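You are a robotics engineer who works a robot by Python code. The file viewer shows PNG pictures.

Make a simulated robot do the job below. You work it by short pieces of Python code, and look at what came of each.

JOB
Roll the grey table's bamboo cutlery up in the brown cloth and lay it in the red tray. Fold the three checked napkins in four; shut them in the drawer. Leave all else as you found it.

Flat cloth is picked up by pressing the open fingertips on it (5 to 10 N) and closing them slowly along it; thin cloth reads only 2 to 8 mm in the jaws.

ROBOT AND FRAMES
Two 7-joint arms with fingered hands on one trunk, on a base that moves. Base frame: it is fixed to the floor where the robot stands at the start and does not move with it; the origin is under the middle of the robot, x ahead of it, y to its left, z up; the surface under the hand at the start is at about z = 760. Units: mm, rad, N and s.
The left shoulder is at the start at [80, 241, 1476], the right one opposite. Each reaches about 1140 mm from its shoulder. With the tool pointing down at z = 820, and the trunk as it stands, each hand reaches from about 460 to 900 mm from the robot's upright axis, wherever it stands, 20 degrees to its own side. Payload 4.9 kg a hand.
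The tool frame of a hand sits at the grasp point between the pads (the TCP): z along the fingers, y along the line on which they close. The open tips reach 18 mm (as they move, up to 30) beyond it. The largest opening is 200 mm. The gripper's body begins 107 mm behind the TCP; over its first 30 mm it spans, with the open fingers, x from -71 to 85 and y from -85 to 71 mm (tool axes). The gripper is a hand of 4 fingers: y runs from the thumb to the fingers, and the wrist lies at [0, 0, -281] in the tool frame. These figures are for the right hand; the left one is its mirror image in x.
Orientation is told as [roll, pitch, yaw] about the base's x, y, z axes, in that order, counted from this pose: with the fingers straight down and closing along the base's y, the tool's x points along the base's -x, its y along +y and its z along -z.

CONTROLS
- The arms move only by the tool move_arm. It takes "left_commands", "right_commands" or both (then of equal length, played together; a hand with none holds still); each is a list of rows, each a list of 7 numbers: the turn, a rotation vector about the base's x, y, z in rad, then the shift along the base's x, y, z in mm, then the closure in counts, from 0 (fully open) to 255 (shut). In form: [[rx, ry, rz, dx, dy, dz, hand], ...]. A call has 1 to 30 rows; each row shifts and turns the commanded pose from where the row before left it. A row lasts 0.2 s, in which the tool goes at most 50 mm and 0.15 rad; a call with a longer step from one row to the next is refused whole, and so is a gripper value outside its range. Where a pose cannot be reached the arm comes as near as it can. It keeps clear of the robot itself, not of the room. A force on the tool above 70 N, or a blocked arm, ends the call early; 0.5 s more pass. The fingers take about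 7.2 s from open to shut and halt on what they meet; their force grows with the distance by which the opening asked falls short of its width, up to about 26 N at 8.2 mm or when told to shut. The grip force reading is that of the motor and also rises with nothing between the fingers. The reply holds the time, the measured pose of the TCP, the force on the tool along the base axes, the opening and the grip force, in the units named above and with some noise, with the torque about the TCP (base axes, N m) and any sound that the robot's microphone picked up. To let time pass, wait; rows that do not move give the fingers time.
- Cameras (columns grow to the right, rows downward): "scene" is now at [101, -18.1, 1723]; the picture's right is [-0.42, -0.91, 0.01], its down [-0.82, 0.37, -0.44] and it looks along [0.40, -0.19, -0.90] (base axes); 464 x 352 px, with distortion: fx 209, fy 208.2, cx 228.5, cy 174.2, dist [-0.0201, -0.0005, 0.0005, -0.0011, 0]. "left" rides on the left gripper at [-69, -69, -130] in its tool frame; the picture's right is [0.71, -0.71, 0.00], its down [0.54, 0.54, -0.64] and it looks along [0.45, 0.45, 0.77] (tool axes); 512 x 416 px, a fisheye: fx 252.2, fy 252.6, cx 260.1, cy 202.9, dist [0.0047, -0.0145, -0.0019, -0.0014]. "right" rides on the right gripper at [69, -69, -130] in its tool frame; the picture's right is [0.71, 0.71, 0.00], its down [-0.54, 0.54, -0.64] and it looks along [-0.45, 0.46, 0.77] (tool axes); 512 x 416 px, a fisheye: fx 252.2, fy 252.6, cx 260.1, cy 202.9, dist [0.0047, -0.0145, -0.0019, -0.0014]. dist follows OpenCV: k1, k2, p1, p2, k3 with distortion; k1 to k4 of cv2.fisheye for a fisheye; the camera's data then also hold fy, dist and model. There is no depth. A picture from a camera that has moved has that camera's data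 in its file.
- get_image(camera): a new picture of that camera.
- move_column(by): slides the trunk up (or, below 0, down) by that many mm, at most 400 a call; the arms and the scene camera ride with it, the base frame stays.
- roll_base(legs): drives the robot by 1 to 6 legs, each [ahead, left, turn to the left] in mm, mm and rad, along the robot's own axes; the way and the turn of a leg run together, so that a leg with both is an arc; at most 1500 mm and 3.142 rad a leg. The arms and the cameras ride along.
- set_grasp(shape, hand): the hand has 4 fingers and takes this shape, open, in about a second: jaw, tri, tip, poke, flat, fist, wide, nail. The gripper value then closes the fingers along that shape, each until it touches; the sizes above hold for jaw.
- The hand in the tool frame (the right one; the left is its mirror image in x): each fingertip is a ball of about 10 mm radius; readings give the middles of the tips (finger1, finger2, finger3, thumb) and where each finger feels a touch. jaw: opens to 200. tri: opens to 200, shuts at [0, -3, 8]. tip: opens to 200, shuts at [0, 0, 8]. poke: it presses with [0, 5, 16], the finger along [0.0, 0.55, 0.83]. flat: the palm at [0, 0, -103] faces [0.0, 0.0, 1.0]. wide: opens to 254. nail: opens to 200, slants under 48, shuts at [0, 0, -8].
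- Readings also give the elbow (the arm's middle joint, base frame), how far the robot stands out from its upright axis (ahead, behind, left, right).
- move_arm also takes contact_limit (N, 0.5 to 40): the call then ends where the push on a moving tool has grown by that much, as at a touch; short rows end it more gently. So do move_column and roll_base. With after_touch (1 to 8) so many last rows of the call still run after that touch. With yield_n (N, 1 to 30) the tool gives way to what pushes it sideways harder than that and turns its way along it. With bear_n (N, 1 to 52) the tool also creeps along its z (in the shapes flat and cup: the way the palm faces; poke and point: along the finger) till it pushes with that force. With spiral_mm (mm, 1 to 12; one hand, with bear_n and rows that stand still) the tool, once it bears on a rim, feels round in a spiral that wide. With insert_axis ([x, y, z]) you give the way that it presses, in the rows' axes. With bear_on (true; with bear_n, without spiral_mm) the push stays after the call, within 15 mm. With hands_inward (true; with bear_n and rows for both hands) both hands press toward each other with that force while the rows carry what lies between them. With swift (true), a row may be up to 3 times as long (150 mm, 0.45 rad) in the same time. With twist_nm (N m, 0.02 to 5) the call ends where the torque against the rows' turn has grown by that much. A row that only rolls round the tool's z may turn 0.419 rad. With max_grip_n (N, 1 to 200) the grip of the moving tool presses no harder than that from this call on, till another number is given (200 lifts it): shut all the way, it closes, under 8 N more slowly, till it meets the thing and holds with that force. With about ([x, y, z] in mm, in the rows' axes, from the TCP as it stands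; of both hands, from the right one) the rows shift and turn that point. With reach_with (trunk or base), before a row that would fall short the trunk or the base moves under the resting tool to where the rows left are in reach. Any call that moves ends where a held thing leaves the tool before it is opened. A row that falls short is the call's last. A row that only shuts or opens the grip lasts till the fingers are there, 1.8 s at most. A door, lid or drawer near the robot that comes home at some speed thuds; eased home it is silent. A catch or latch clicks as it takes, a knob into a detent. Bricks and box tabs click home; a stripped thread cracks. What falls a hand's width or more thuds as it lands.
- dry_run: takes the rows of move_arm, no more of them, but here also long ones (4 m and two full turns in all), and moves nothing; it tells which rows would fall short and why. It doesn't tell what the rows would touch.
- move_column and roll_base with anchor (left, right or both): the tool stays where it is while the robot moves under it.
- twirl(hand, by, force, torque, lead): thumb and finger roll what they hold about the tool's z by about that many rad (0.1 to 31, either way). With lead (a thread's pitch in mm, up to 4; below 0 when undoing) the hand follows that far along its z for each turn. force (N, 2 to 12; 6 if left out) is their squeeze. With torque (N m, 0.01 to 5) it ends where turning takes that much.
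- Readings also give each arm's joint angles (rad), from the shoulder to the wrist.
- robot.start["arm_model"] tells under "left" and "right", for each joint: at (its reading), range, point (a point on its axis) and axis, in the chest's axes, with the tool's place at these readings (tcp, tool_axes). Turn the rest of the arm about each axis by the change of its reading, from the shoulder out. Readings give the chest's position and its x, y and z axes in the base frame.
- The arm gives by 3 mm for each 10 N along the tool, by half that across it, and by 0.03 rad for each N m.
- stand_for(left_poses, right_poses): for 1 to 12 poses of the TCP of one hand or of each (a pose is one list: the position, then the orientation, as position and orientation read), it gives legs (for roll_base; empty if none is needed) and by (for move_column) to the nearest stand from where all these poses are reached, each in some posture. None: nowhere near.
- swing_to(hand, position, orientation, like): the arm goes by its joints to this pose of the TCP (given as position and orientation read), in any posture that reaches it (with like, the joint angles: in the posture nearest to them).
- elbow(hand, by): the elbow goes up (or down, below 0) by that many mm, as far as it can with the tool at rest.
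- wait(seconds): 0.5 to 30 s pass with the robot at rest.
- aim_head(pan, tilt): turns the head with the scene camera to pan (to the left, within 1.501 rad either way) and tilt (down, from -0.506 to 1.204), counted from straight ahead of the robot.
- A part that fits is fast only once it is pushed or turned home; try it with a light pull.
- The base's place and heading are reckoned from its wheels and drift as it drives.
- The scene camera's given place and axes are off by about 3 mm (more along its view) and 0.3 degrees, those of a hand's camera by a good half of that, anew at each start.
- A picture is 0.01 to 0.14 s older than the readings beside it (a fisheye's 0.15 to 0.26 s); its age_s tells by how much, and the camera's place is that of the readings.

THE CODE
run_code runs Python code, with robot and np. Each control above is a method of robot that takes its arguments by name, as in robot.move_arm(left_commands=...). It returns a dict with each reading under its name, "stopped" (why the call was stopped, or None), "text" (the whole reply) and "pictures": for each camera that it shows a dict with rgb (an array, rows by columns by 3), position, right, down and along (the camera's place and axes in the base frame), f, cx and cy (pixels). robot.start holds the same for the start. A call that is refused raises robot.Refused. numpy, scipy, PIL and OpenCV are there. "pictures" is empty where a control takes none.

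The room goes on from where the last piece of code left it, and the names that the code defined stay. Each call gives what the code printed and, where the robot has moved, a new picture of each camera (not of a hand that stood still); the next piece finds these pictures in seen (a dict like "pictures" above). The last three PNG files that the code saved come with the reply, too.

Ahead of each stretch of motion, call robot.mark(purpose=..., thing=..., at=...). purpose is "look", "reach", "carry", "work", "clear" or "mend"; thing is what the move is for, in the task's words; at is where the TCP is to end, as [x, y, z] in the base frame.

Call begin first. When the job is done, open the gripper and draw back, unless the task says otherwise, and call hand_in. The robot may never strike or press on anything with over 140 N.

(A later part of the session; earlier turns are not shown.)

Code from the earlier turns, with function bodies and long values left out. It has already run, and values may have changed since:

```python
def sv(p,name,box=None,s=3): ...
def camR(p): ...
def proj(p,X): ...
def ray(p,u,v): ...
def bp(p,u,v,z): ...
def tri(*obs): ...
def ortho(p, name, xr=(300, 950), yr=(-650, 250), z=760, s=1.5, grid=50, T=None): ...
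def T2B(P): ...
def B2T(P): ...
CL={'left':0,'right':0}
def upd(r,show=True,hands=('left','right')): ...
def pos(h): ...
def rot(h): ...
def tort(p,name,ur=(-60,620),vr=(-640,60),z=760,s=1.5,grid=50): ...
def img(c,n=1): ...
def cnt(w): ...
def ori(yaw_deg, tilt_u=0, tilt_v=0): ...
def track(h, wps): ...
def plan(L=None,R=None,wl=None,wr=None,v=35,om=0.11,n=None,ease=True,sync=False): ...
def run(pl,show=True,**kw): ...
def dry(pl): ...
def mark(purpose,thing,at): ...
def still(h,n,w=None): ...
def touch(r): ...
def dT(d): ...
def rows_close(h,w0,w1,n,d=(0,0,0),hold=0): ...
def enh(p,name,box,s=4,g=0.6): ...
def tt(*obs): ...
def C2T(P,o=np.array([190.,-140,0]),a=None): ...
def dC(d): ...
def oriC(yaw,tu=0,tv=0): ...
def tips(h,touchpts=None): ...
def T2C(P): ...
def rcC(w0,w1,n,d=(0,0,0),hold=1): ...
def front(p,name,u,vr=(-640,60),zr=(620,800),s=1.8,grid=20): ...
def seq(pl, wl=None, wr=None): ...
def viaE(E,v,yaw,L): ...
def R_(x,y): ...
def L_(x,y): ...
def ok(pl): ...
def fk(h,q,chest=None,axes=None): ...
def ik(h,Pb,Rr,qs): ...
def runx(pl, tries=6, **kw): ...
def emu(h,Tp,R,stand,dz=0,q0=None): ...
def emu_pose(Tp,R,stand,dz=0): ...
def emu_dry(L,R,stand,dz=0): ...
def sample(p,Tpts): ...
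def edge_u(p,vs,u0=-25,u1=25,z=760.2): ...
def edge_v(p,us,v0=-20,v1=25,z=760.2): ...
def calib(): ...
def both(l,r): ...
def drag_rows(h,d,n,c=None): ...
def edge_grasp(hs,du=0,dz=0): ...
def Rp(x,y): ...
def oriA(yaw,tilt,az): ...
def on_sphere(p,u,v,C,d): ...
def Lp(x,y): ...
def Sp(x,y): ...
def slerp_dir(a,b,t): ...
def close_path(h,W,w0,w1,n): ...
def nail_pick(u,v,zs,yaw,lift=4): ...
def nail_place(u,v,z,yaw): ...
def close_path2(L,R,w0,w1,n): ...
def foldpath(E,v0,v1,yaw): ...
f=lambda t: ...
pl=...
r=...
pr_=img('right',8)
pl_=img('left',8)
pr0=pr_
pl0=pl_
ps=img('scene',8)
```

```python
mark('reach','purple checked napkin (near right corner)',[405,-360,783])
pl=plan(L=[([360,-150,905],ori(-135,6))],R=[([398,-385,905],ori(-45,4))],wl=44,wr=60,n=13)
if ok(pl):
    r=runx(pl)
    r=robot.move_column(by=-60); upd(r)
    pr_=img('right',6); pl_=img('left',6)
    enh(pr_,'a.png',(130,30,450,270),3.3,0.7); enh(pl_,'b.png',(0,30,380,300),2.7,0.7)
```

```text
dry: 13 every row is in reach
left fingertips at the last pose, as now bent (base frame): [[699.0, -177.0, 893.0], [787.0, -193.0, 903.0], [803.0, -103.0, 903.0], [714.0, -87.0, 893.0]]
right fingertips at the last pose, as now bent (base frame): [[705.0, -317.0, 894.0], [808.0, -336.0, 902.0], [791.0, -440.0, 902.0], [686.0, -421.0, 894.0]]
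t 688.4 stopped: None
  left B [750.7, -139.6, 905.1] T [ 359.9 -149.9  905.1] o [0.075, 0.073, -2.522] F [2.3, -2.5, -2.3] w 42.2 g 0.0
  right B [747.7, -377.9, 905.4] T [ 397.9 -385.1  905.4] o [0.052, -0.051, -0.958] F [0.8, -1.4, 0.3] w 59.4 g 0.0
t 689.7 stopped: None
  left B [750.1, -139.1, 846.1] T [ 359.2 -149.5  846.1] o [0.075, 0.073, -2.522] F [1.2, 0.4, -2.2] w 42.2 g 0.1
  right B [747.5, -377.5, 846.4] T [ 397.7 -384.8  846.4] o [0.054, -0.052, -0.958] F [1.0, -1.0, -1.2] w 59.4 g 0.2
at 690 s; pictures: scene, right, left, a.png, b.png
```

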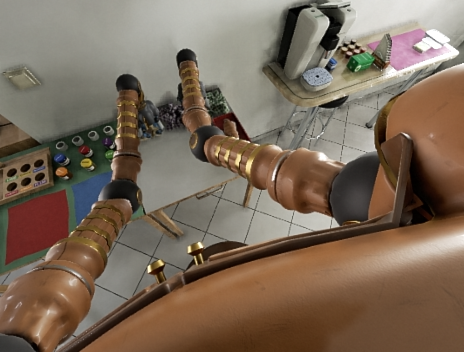

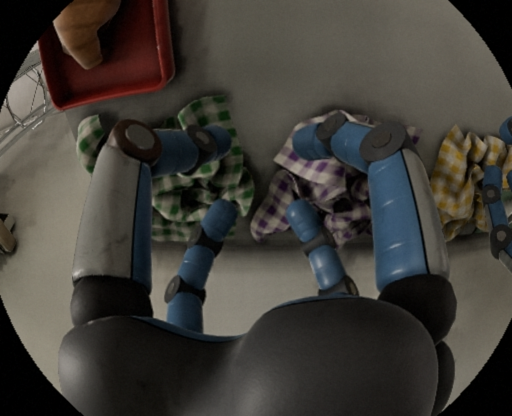

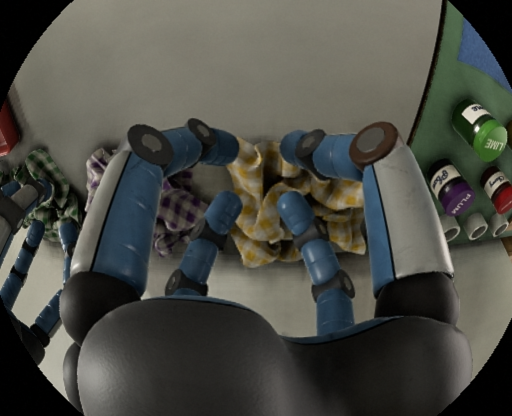

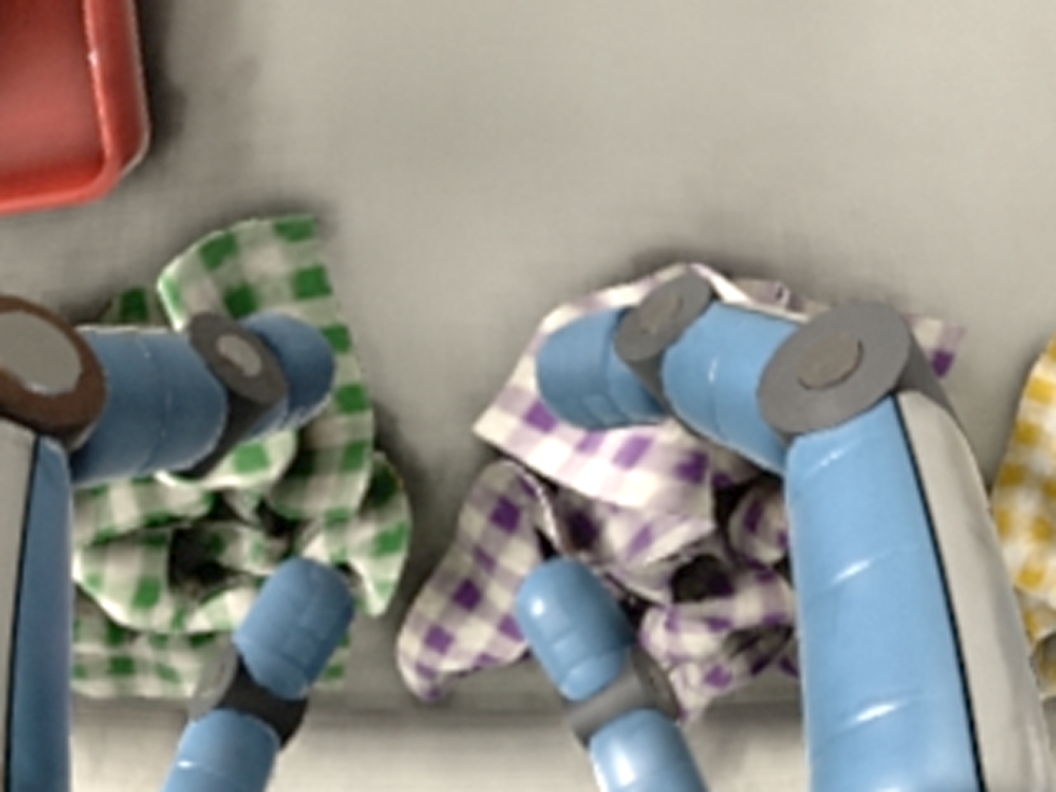

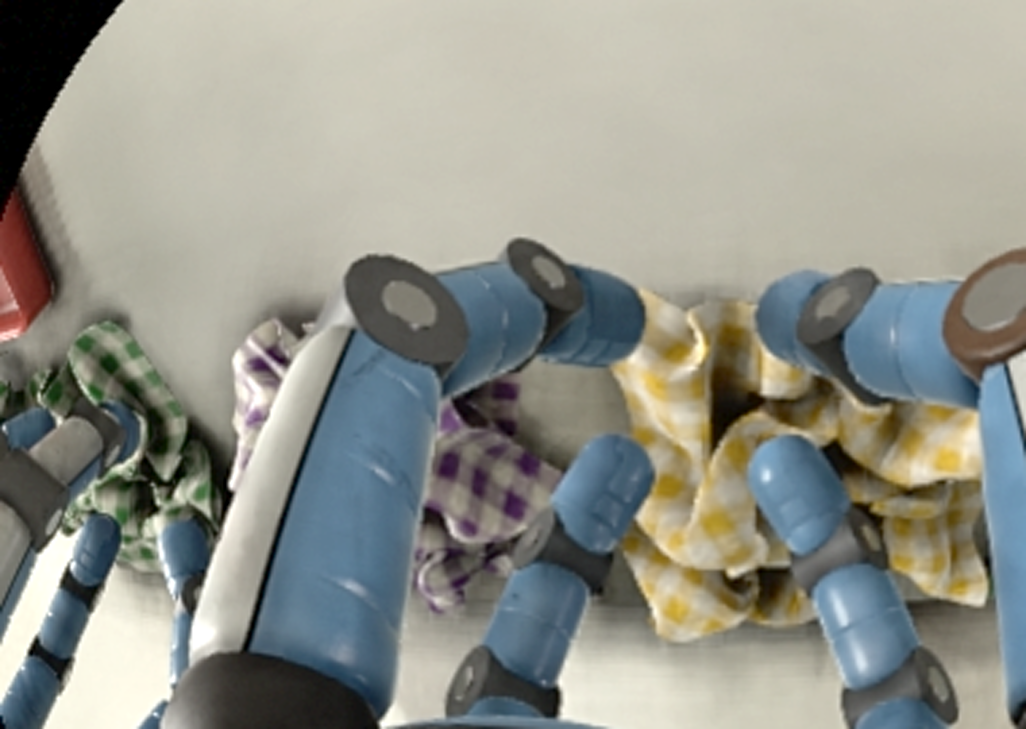

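```python
f0=lambda x,y:(pr0,250+x/7,105+y/7); f1=lambda x,y:(pr_,130+x/3.3,30+y/3.3)
print('corner',tt(f0(218,352),f1(473,430)))
print('edge bend',tt(f0(345,183),f1(548,316)))
print('edge top',tt(f0(575,118),f1(690,262)))
print('sq1',tt(f0(332,338),f1(541,417)))
print('sq2',tt(f0(410,383),f1(603,451)))
print('sq3',tt(f0(467,422),f1(636,476)))
print('far flap sq',tt(f0(265,478),f1(506,514)),tt(f0(198,600),f1(467,595)))
print('green corner',tt((pr0,70+790/4.5,508/4.5),f1(313,216)),'green bend',tt((pr0,70+628/4.5,572/4.5),f1(158,282)))
print('B',B2T(bp(pr_,130+966/3.3,30+327/3.3,763)))
```

```text
corner (array([ 429.9, -372.1,  767.1]), array([0.1, 0.1]))
edge bend (array([ 395.3, -352. ,  760.9]), array([0.3, 0.3]))
edge top (array([ 372.7, -317.3,  770.2]), array([0.2, 0.2]))
sq1 (array([ 422.3, -352.8,  771.3]), array([0.5, 0.5]))
sq2 (array([ 435.8, -334.4,  768.7]), array([1.4, 1.4]))
sq3 (array([ 442.4, -323.3,  772. ]), array([0.9, 0.9]))
far flap sq (array([ 457.5, -361.4,  772.7]), array([0.1, 0.1])) (array([ 487.7, -372.8,  778.3]), array([0.2, 0.2]))
green corner (array([ 361.7, -413.9,  772.4]), array([0.5, 0.5])) green bend (array([ 374.5, -453.7,  779.1]), array([0.5, 0.5]))
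B [ 385.89901879 -218.52027652  763.        ]
at 690 s; pictures: none, as the robot has not moved
```

```python
pl=plan(L=[([372,-150,850],ori(-135,4))],R=[([420,-345,830],ori(-15,4)),([425,-339,812],ori(5,4))],wl=4,wr=4,n=11)
if ok(pl):
    r=runx(pl)
    r=runx(plan(R=[([425,-339,787],ori(5,4))],v=12))
    r=runx(still('right',3),bear_n=4)
    mark('work','purple checked napkin (draw the corner out)',[320,-365,783])
    pl=plan(R=[([375,-358,786],ori(-18,4)),([320,-368,786],ori(-42,3))],v=11,om=0.09)
    for row in pl['right_commands']: row[5]=0
    r=runx(pl,bear_n=4)
    pr_=img('right',4); pl_=img('left',4)
    enh(pr_,'a.png',(100,30,500,300),2.6,0.7); enh(pl_,'b.png',(0,30,380,300),2.7,0.7)
```

```text
dry: 11 every row is in reach
left fingertips at the last pose, as now bent (base frame): [[738.0, -161.0, 840.0], [781.0, -168.0, 843.0], [789.0, -125.0, 843.0], [746.0, -117.0, 840.0]]
right fingertips at the last pose, as now bent (base frame): [[743.0, -334.0, 801.0], [786.0, -298.0, 803.0], [822.0, -341.0, 806.0], [779.0, -378.0, 803.0]]
t 692.5 stopped: None
  left B [762.8, -142.2, 848.9] T [ 372.2 -150.4  848.9] o [0.054, 0.045, -2.529] F [-0.8, -1.2, -1.1] w 4.0 g 0.1
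  right B [783.6, -338.3, 810.4] T [ 426.5 -340.   810.4] o [-0.01, -0.054, -0.089] F [1.3, -1.5, -2.0] w 4.3 g 0.1
t 693.4 stopped: None
  right B [781.4, -337.6, 798.8] T [ 424.2 -339.6  798.8] o [-0.01, -0.054, -0.089] F [0.7, -2.2, -2.5] w 4.3 g 0.1
t 694.0 stopped: None
  right B [779.1, -337.3, 795.6] T [ 421.9 -339.7  795.6] o [-0.007, -0.065, -0.089] F [0.9, -2.5, -1.5] w 4.3 g 0.1
t 696.9 stopped: None
  right B [675.8, -348.1, 780.2] T [ 322.  -368.2  780.2] o [0.038, -0.058, -0.904] F [4.2, -0.8, 4.8] w 4.3 g 0.1
at 697 s; pictures: scene, right, left, a.png, b.png
```

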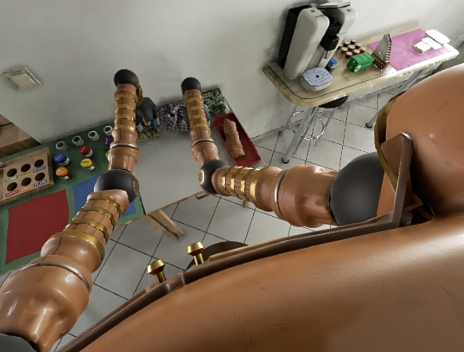

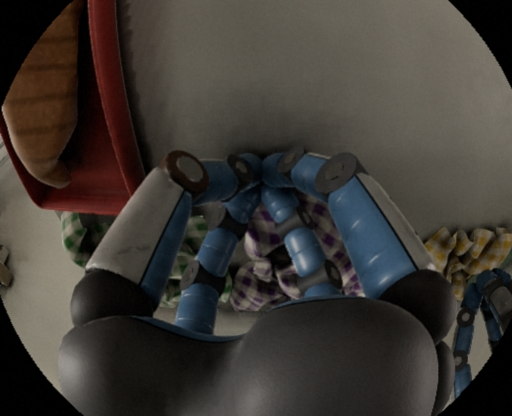

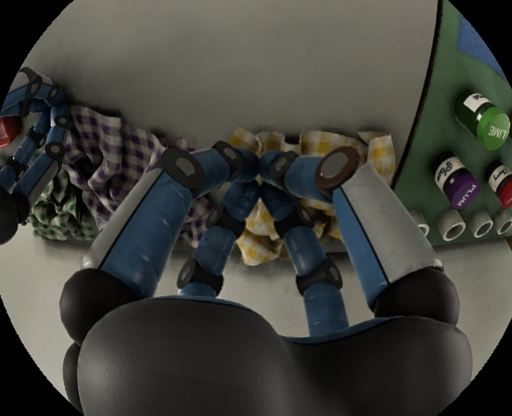

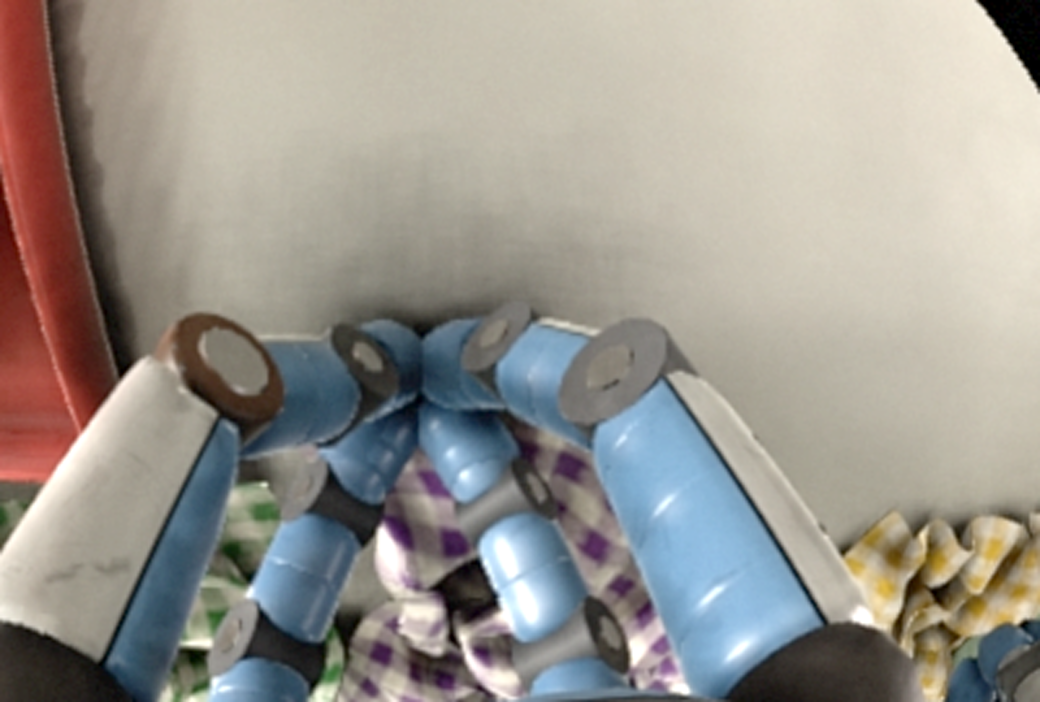

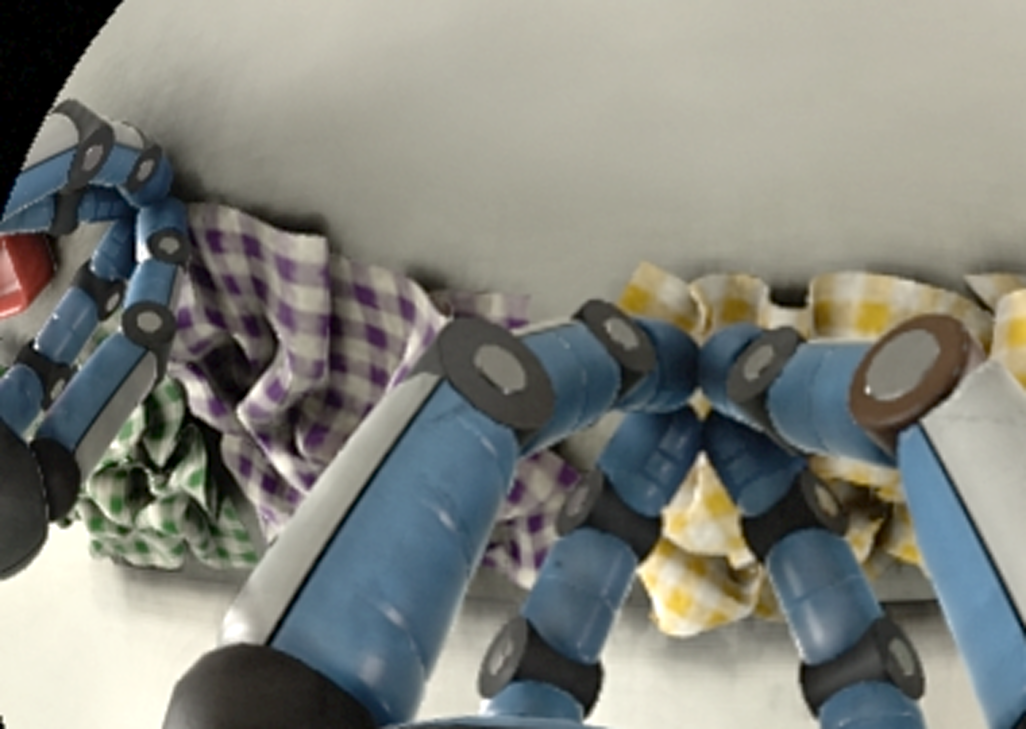

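```python
tort(pl_,'a.png',(280,560),(-440,-160),765,3.4,20)
tort(pr_,'b.png',(280,560),(-440,-160),768,3.4,20)
ps=img('scene',8); enh(ps,'c.png',(125,80,235,160),9,0.7)
```

```text
at 697 s; pictures: a.png, b.png, c.png
```

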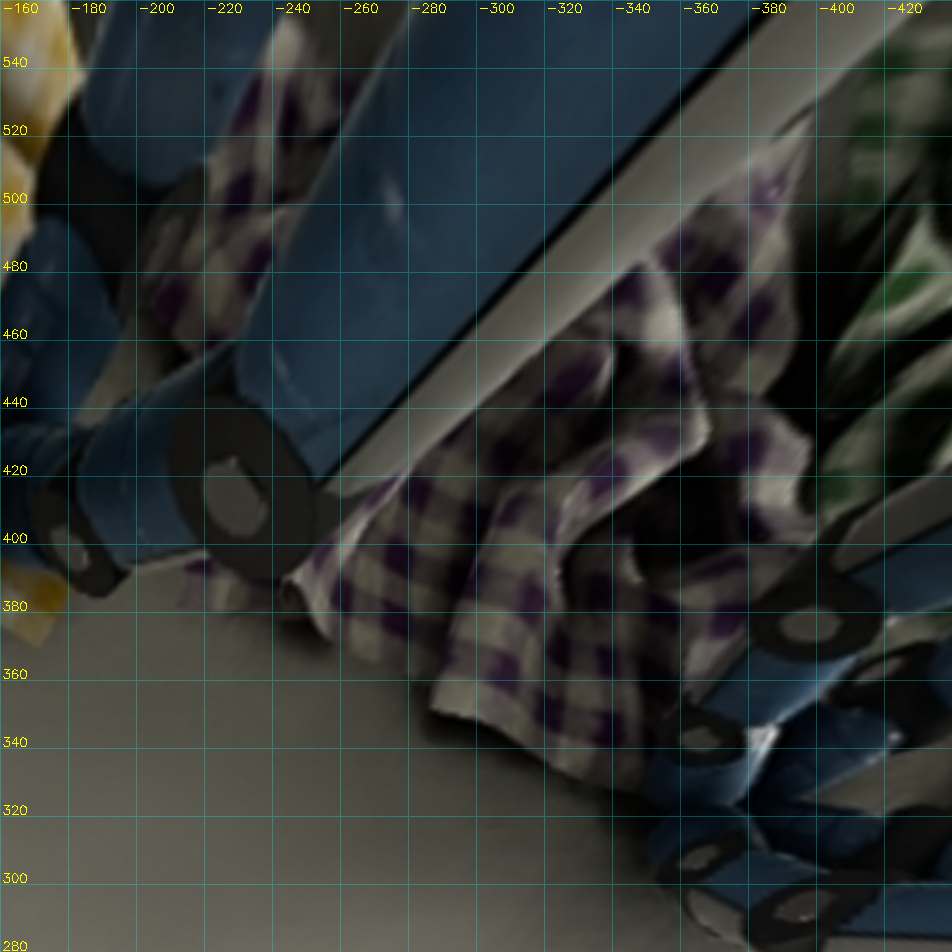

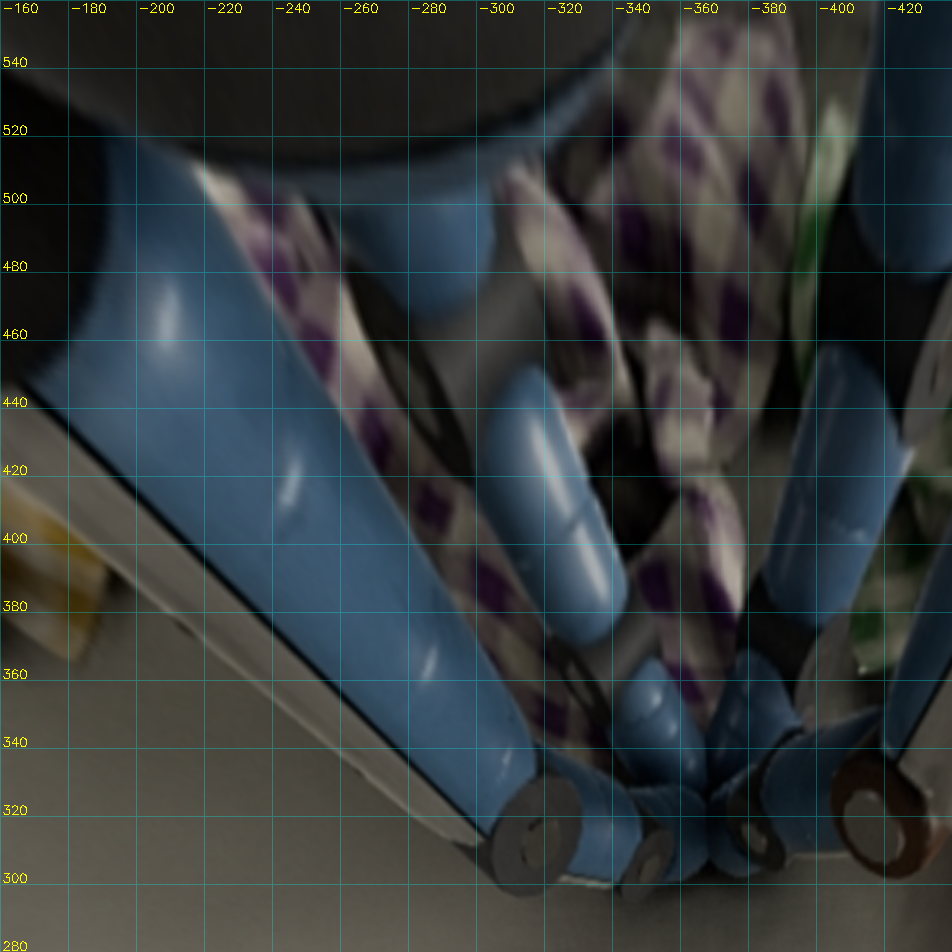

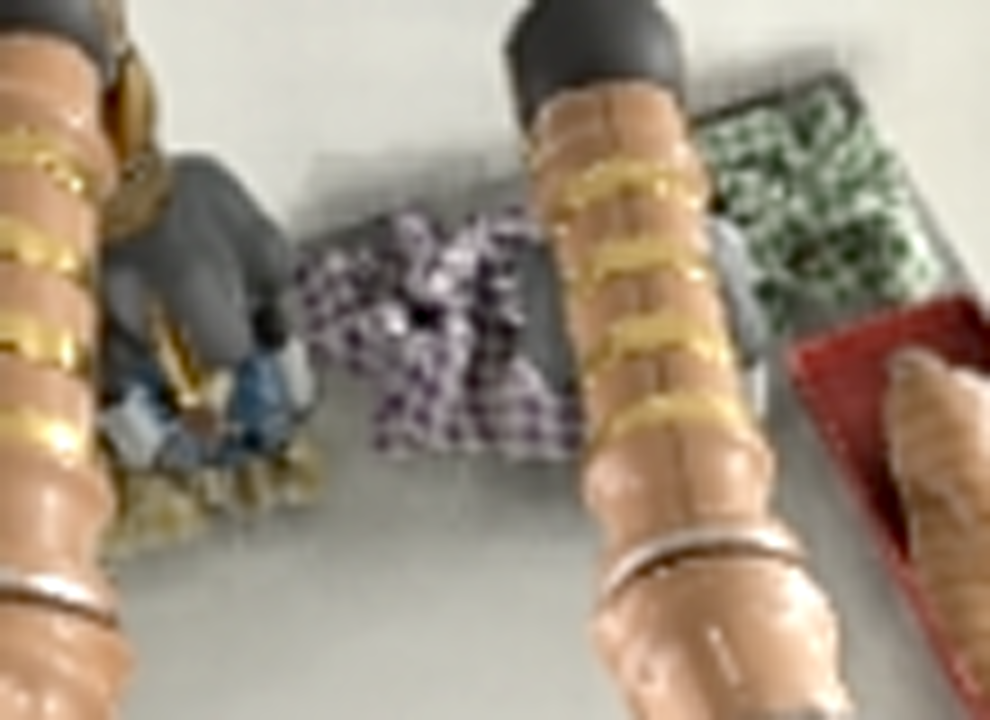

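```python
mark('reach','purple checked napkin (near left corner)',[408,-234,784])
QL=oriA(-100,20,-33)
pl=plan(L=[([392,-200,840],oriA(-115,13,-25)),([408,-234,812],QL),([408,-234,788],QL)],wl=4,v=14)
r=dry(pl)
```

```text
dry: 11 every row is in reach
left fingertips at the last pose, as now bent (base frame): [[776.0, -241.0, 779.0], [793.0, -243.0, 784.0], [796.0, -225.0, 781.0], [779.0, -224.0, 777.0]]
at 697 s; pictures: scene
```

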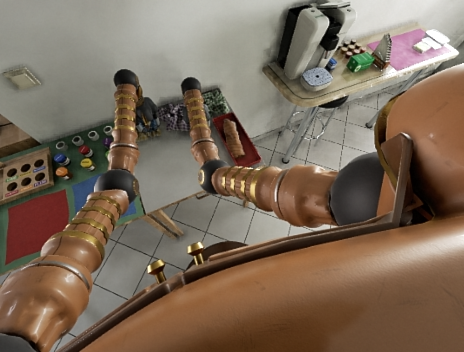

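```python
r=runx(pl)
r=runx(still('left',3),bear_n=4)
mark('work','purple checked napkin (stretch the near edge)',[230,-240,783])
pL=B2T(pos('left')); pR=B2T(pos('right'))
pl=plan(L=[([345,-212,pL[2]],oriA(-108,15,-27)),([285,-160,pL[2]],oriA(-122,8,-14)),([235,-135,pL[2]],ori(-135,3))],R=[([290,-362,pR[2]],ori(-43,3)),([262,-345,pR[2]],ori(-45,2)),([235,-335,pR[2]],ori(-45,1))],v=11,om=0.09,sync=True)
if ok(pl):
    r=runx(pl,bear_n=4)
    pr_=img('right',4); pl_=img('left',4)
    tort(pl_,'a.png',(160,500),(-420,-60),765,2.7,20)
    tort(pr_,'b.png',(160,500),(-420,-60),765,2.7,20)
    ps=img('scene',8); enh(ps,'c.png',(115,80,245,180),8,0.7)
```

```text
t 699.7 stopped: None
  left B [783.4, -231.2, 788.3] T [ 407.9 -234.5  788.3] o [0.344, 0.063, -2.489] F [1.7, 0.0, -2.7] w 4.0 g 0.1
t 700.7 stopped: None
  left B [785.4, -233.0, 783.0] T [ 410.1 -235.9  783. ] o [0.344, 0.063, -2.489] F [1.2, -0.8, 0.8] w 4.3 g 0.0
dry: 21 every row is in reach
left fingertips at the last pose, as now bent (base frame): [[620.0, -111.0, 772.0], [638.0, -114.0, 773.0], [641.0, -96.0, 773.0], [624.0, -94.0, 773.0]]
right fingertips at the last pose, as now bent (base frame): [[589.0, -291.0, 769.0], [606.0, -294.0, 770.0], [603.0, -312.0, 769.0], [586.0, -308.0, 769.0]]
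t 705.4 stopped: None
  left B [632.5, -106.0, 781.7] T [ 237.7 -137.1  781.7] o [0.04, 0.035, -2.524] F [0.2, -2.7, 5.6] w 3.3 g 0.0
  right B [596.4, -300.6, 780.1] T [ 235.6 -335.   780.1] o [0.014, -0.011, -0.965] F [3.7, -1.0, 5.6] w 3.6 g 0.1
at 705 s; pictures: scene, right, left, a.png, b.png, c.png
```

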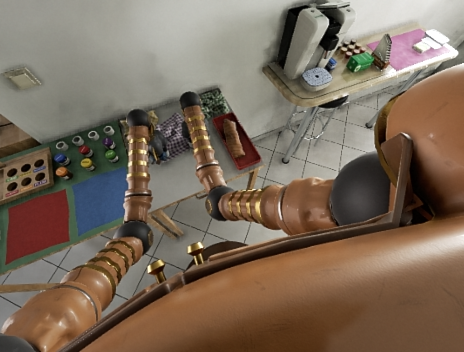

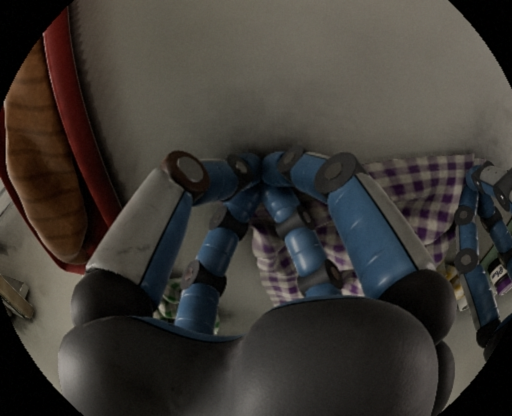

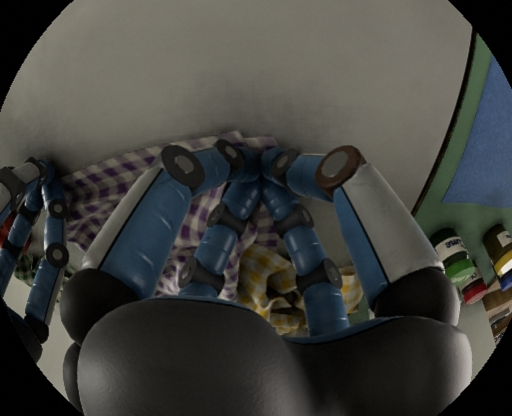

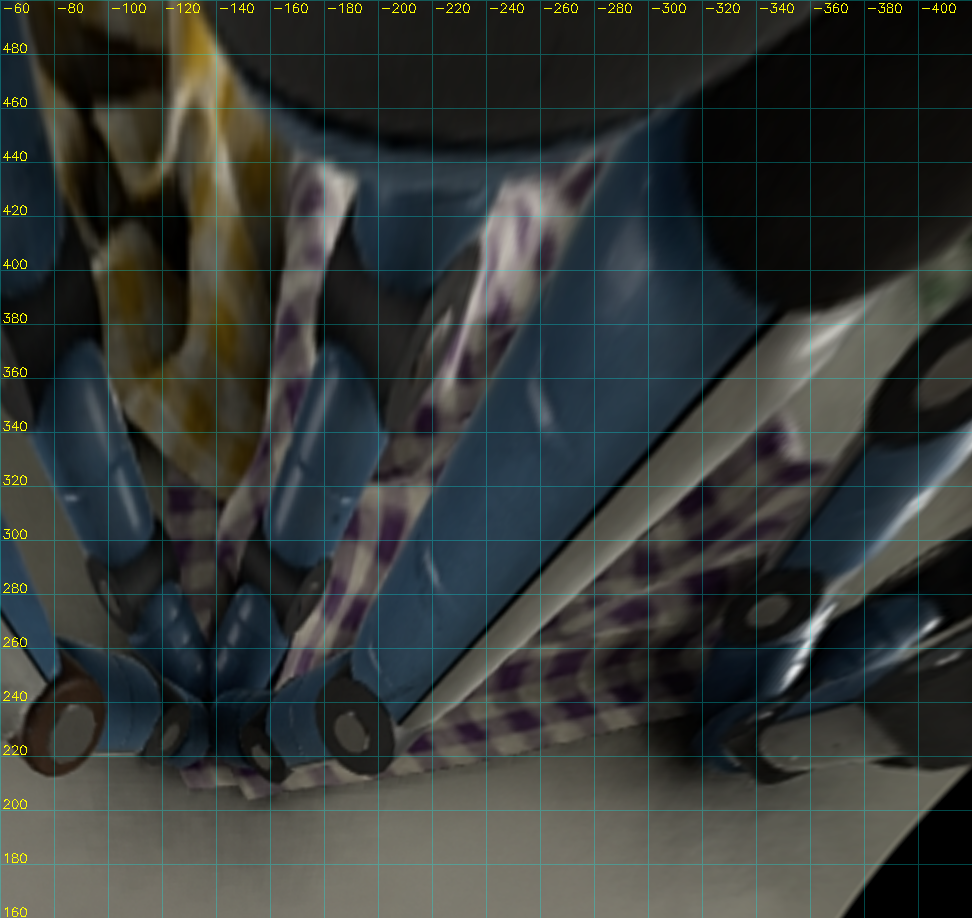

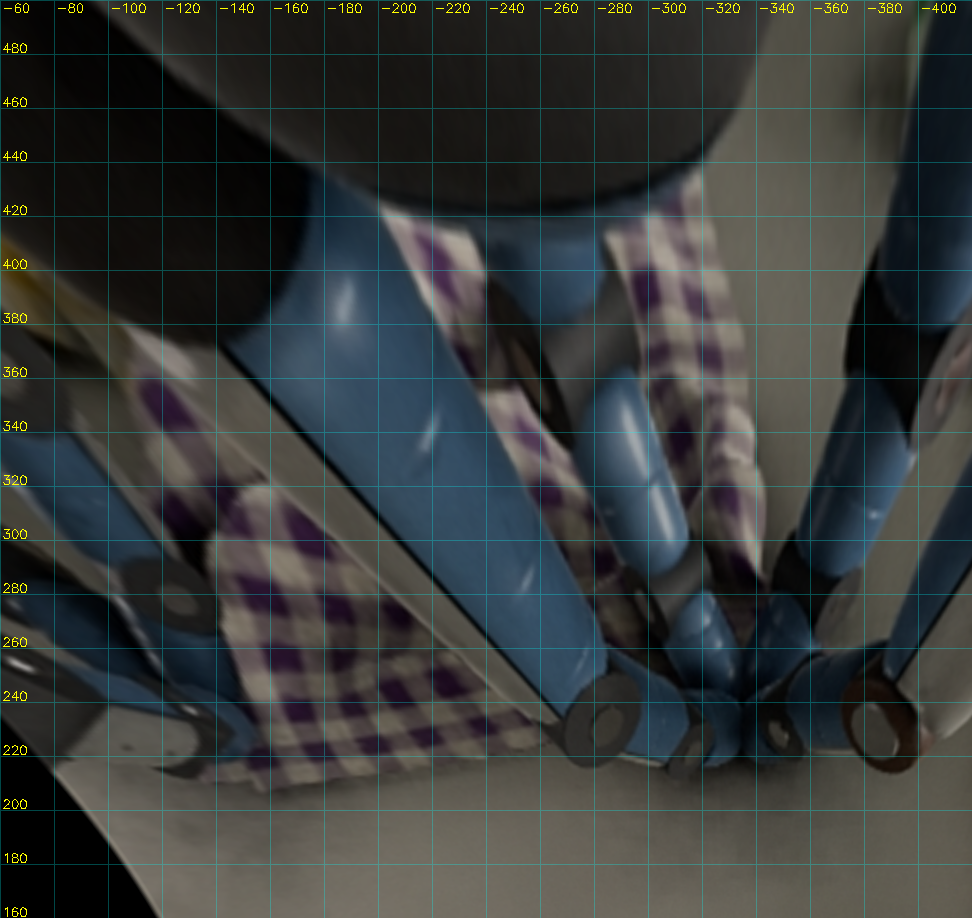

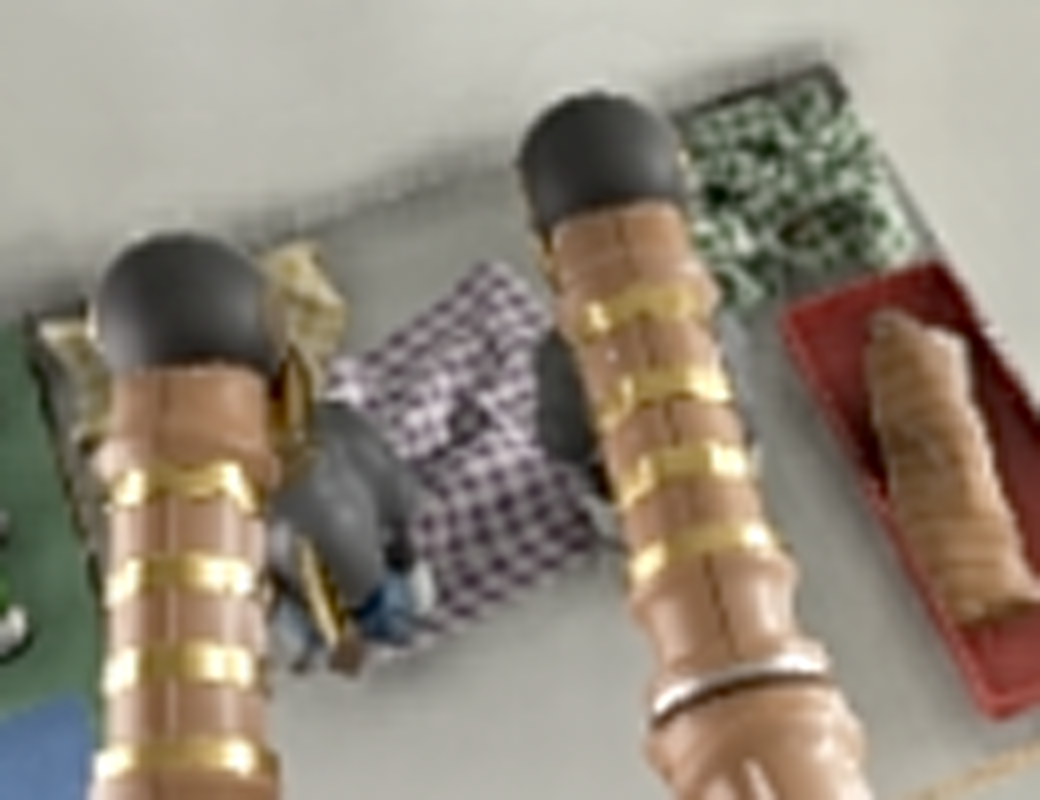

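```python
mark('reach','purple checked napkin (near right corner)',[270,-335,783])
r=runx(plan(R=[([236,-336,805],None),([245,-372,850],ori(-45,3))],v=16))
pr_=img('right',4); pl_=img('left',4)
tort(pl_,'a.png',(160,500),(-420,-60),765,2.7,20)
tort(pr_,'b.png',(160,500),(-420,-60),765,2.7,20)
ps=img('scene',8); enh(ps,'c.png',(115,80,245,180),8,0.7)
```

```text
t 707.5 stopped: None
  right B [598.2, -339.4, 847.7] T [ 244.  -373.   847.7] o [0.031, -0.035, -0.953] F [-0.6, -0.2, -1.4] w 3.6 g 0.0
at 708 s; pictures: scene, right, a.png, b.png, c.png
```

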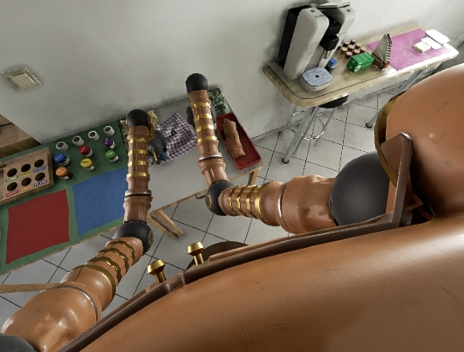

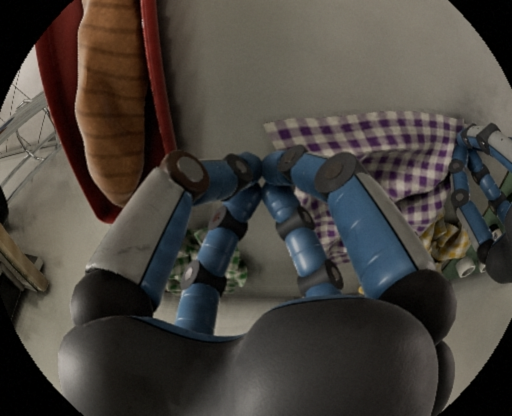

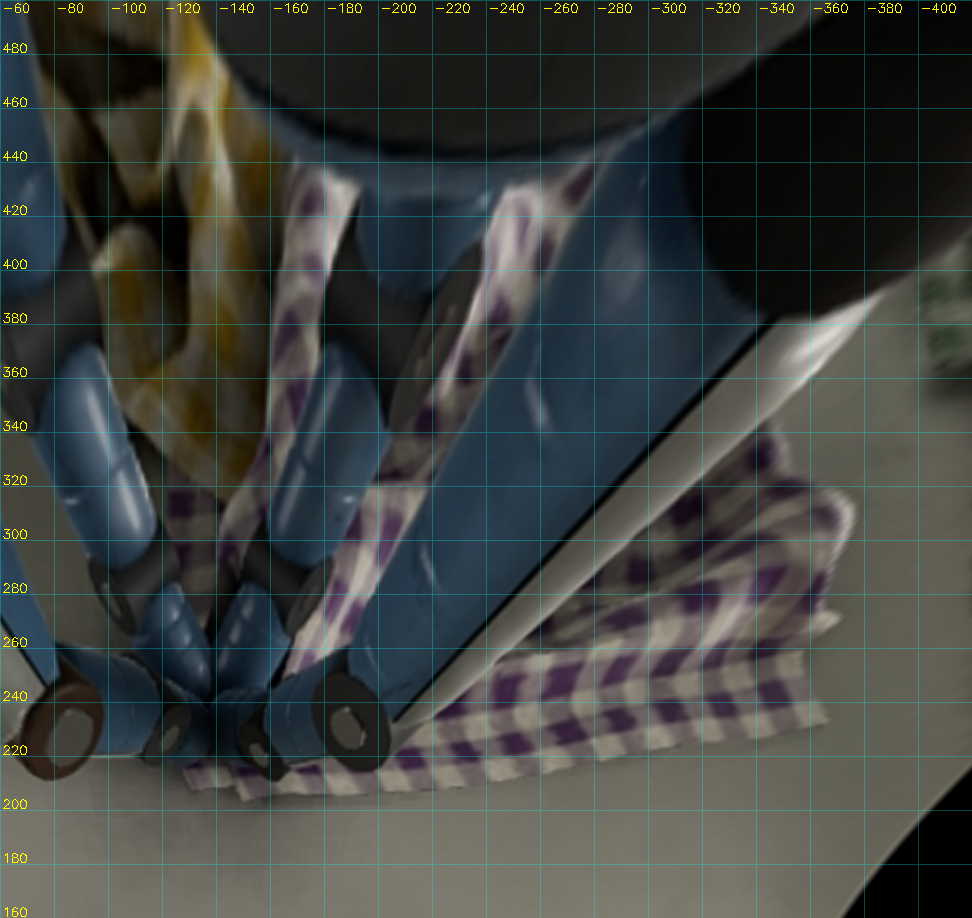

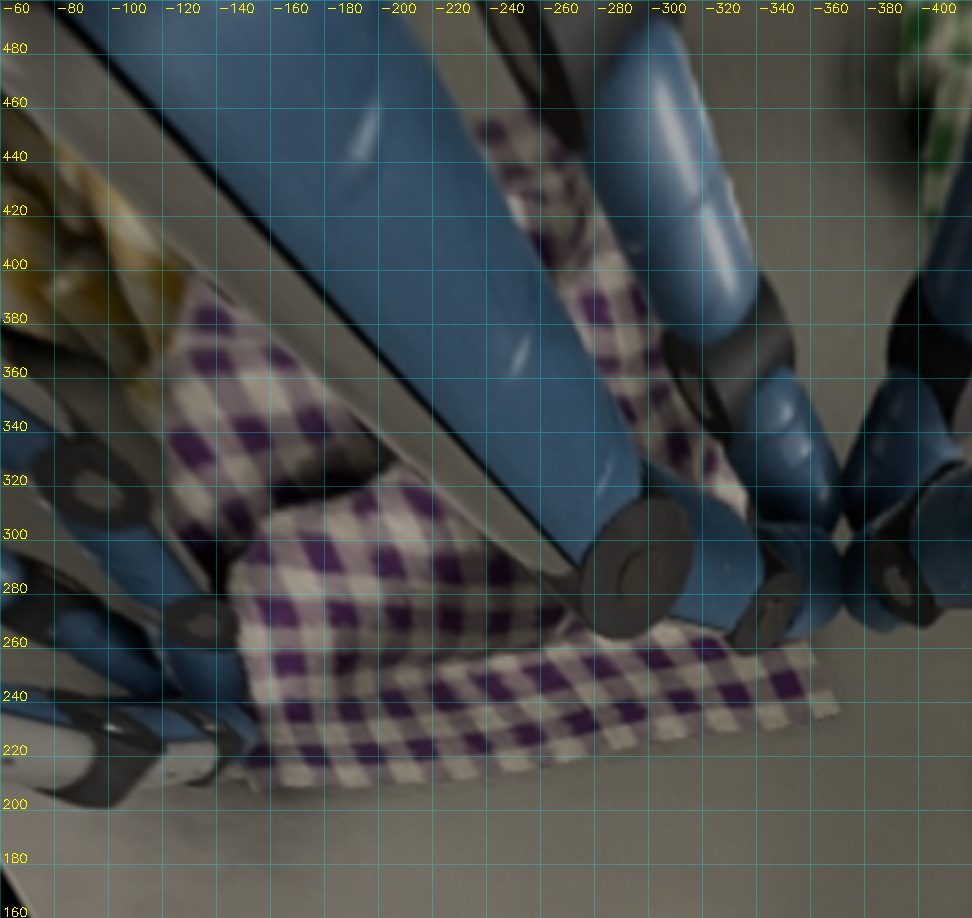

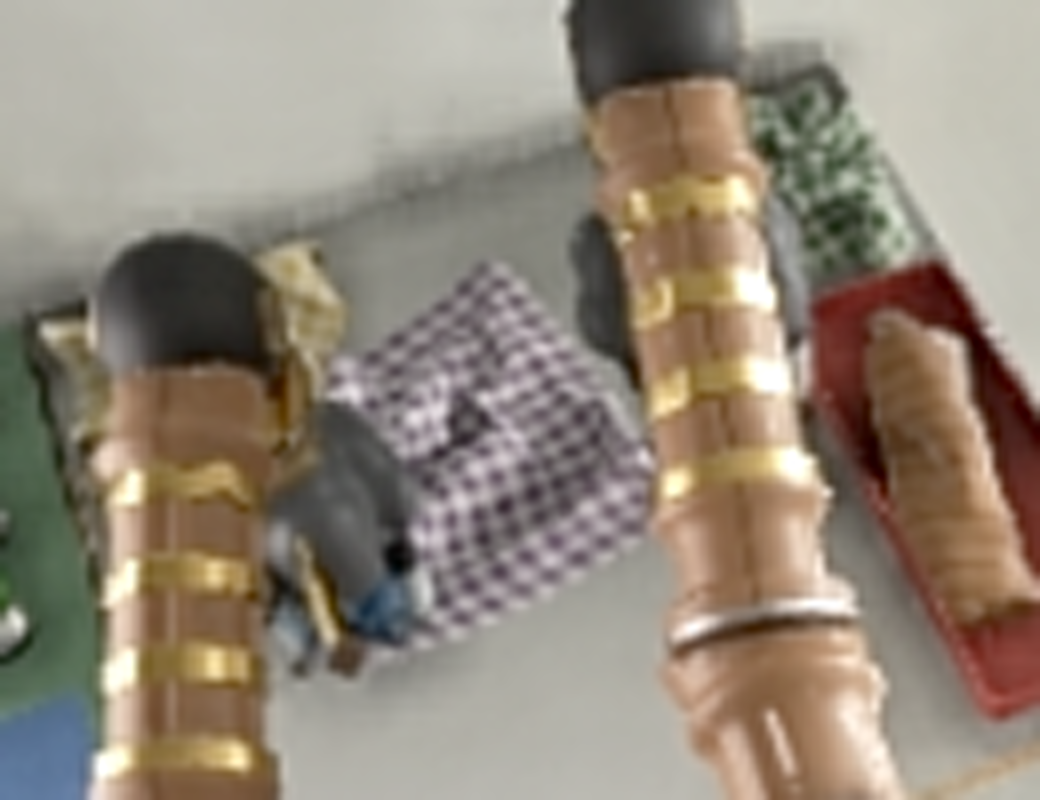

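```python
pl=plan(L=[([238,-136,790],None),([240,-129,792],None),([241,-127,784],None)],R=[([252,-355,825],ori(-42,1)),([256,-348,800],ori(-38,0)),([256,-348,784],ori(-38,0))],v=12,sync=True)
if ok(pl):
    r=runx(pl)
    r=runx(both(still('left',3),still('right',3)),bear_n=4)
    mark('work','purple checked napkin (stretch the near edge)',[130,-230,782])
    pL=B2T(pos('left')); pR=B2T(pos('right'))
    pl=plan(L=[([190,-112,pL[2]],None),([140,-92,pL[2]],None)],R=[([195,-350,pR[2]],ori(-42)),([134,-350,pR[2]],ori(-45))],v=13,sync=True)
    r=runx(pl,bear_n=4)
    pr_=img('right',4); pl_=img('left',4)
    tort(pl_,'a.png',(60,400),(-420,-40),763,2.6,20)
    tort(pr_,'b.png',(60,400),(-420,-40),763,2.6,20)
    ps=img('scene',8); enh(ps,'c.png',(115,90,245,200),8,0.7)
```

```text
dry: 9 every row is in reach
left fingertips at the last pose, as now bent (base frame): [[628.0, -103.0, 773.0], [644.0, -106.0, 774.0], [647.0, -89.0, 774.0], [630.0, -85.0, 772.0]]
right fingertips at the last pose, as now bent (base frame): [[606.0, -307.0, 774.0], [624.0, -308.0, 775.0], [623.0, -326.0, 775.0], [605.0, -325.0, 774.0]]
t 709.8 stopped: None
  left B [637.4, -96.1, 781.5] T [ 240.8 -126.5  781.5] o [0.037, 0.035, -2.525] F [0.7, 0.0, 0.1] w 4.6 g 0.1
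  right B [615.0, -316.5, 783.5] T [ 256.7 -347.5  783.5] o [0.005, 0.002, -0.838] F [0.9, -2.0, -2.1] w 3.6 g 0.0
t 711.0 stopped: None
  left B [637.0, -96.3, 781.0] T [ 240.4 -126.8  781. ] o [0.037, 0.035, -2.527] F [0.0, -0.2, 3.9] w 4.6 g 0.0
  right B [614.8, -316.5, 780.2] T [ 256.5 -347.5  780.2] o [0.003, 0.003, -0.838] F [0.1, -2.7, 6.4] w 4.0 g 0.0
t 714.0 stopped: None
  left B [545.6, -45.0, 780.7] T [141.6 -92.  780.7] o [0.04, 0.038, -2.526] F [0.8, -0.8, 5.6] w 3.6 g 0.1
  right B [495.0, -297.3, 779.6] T [ 135.1 -349.3  779.6] o [0.005, -0.003, -0.955] F [4.6, -0.7, 6.9] w 4.6 g 3.2
at 714 s; pictures: scene, right, left, a.png, b.png, c.png
```

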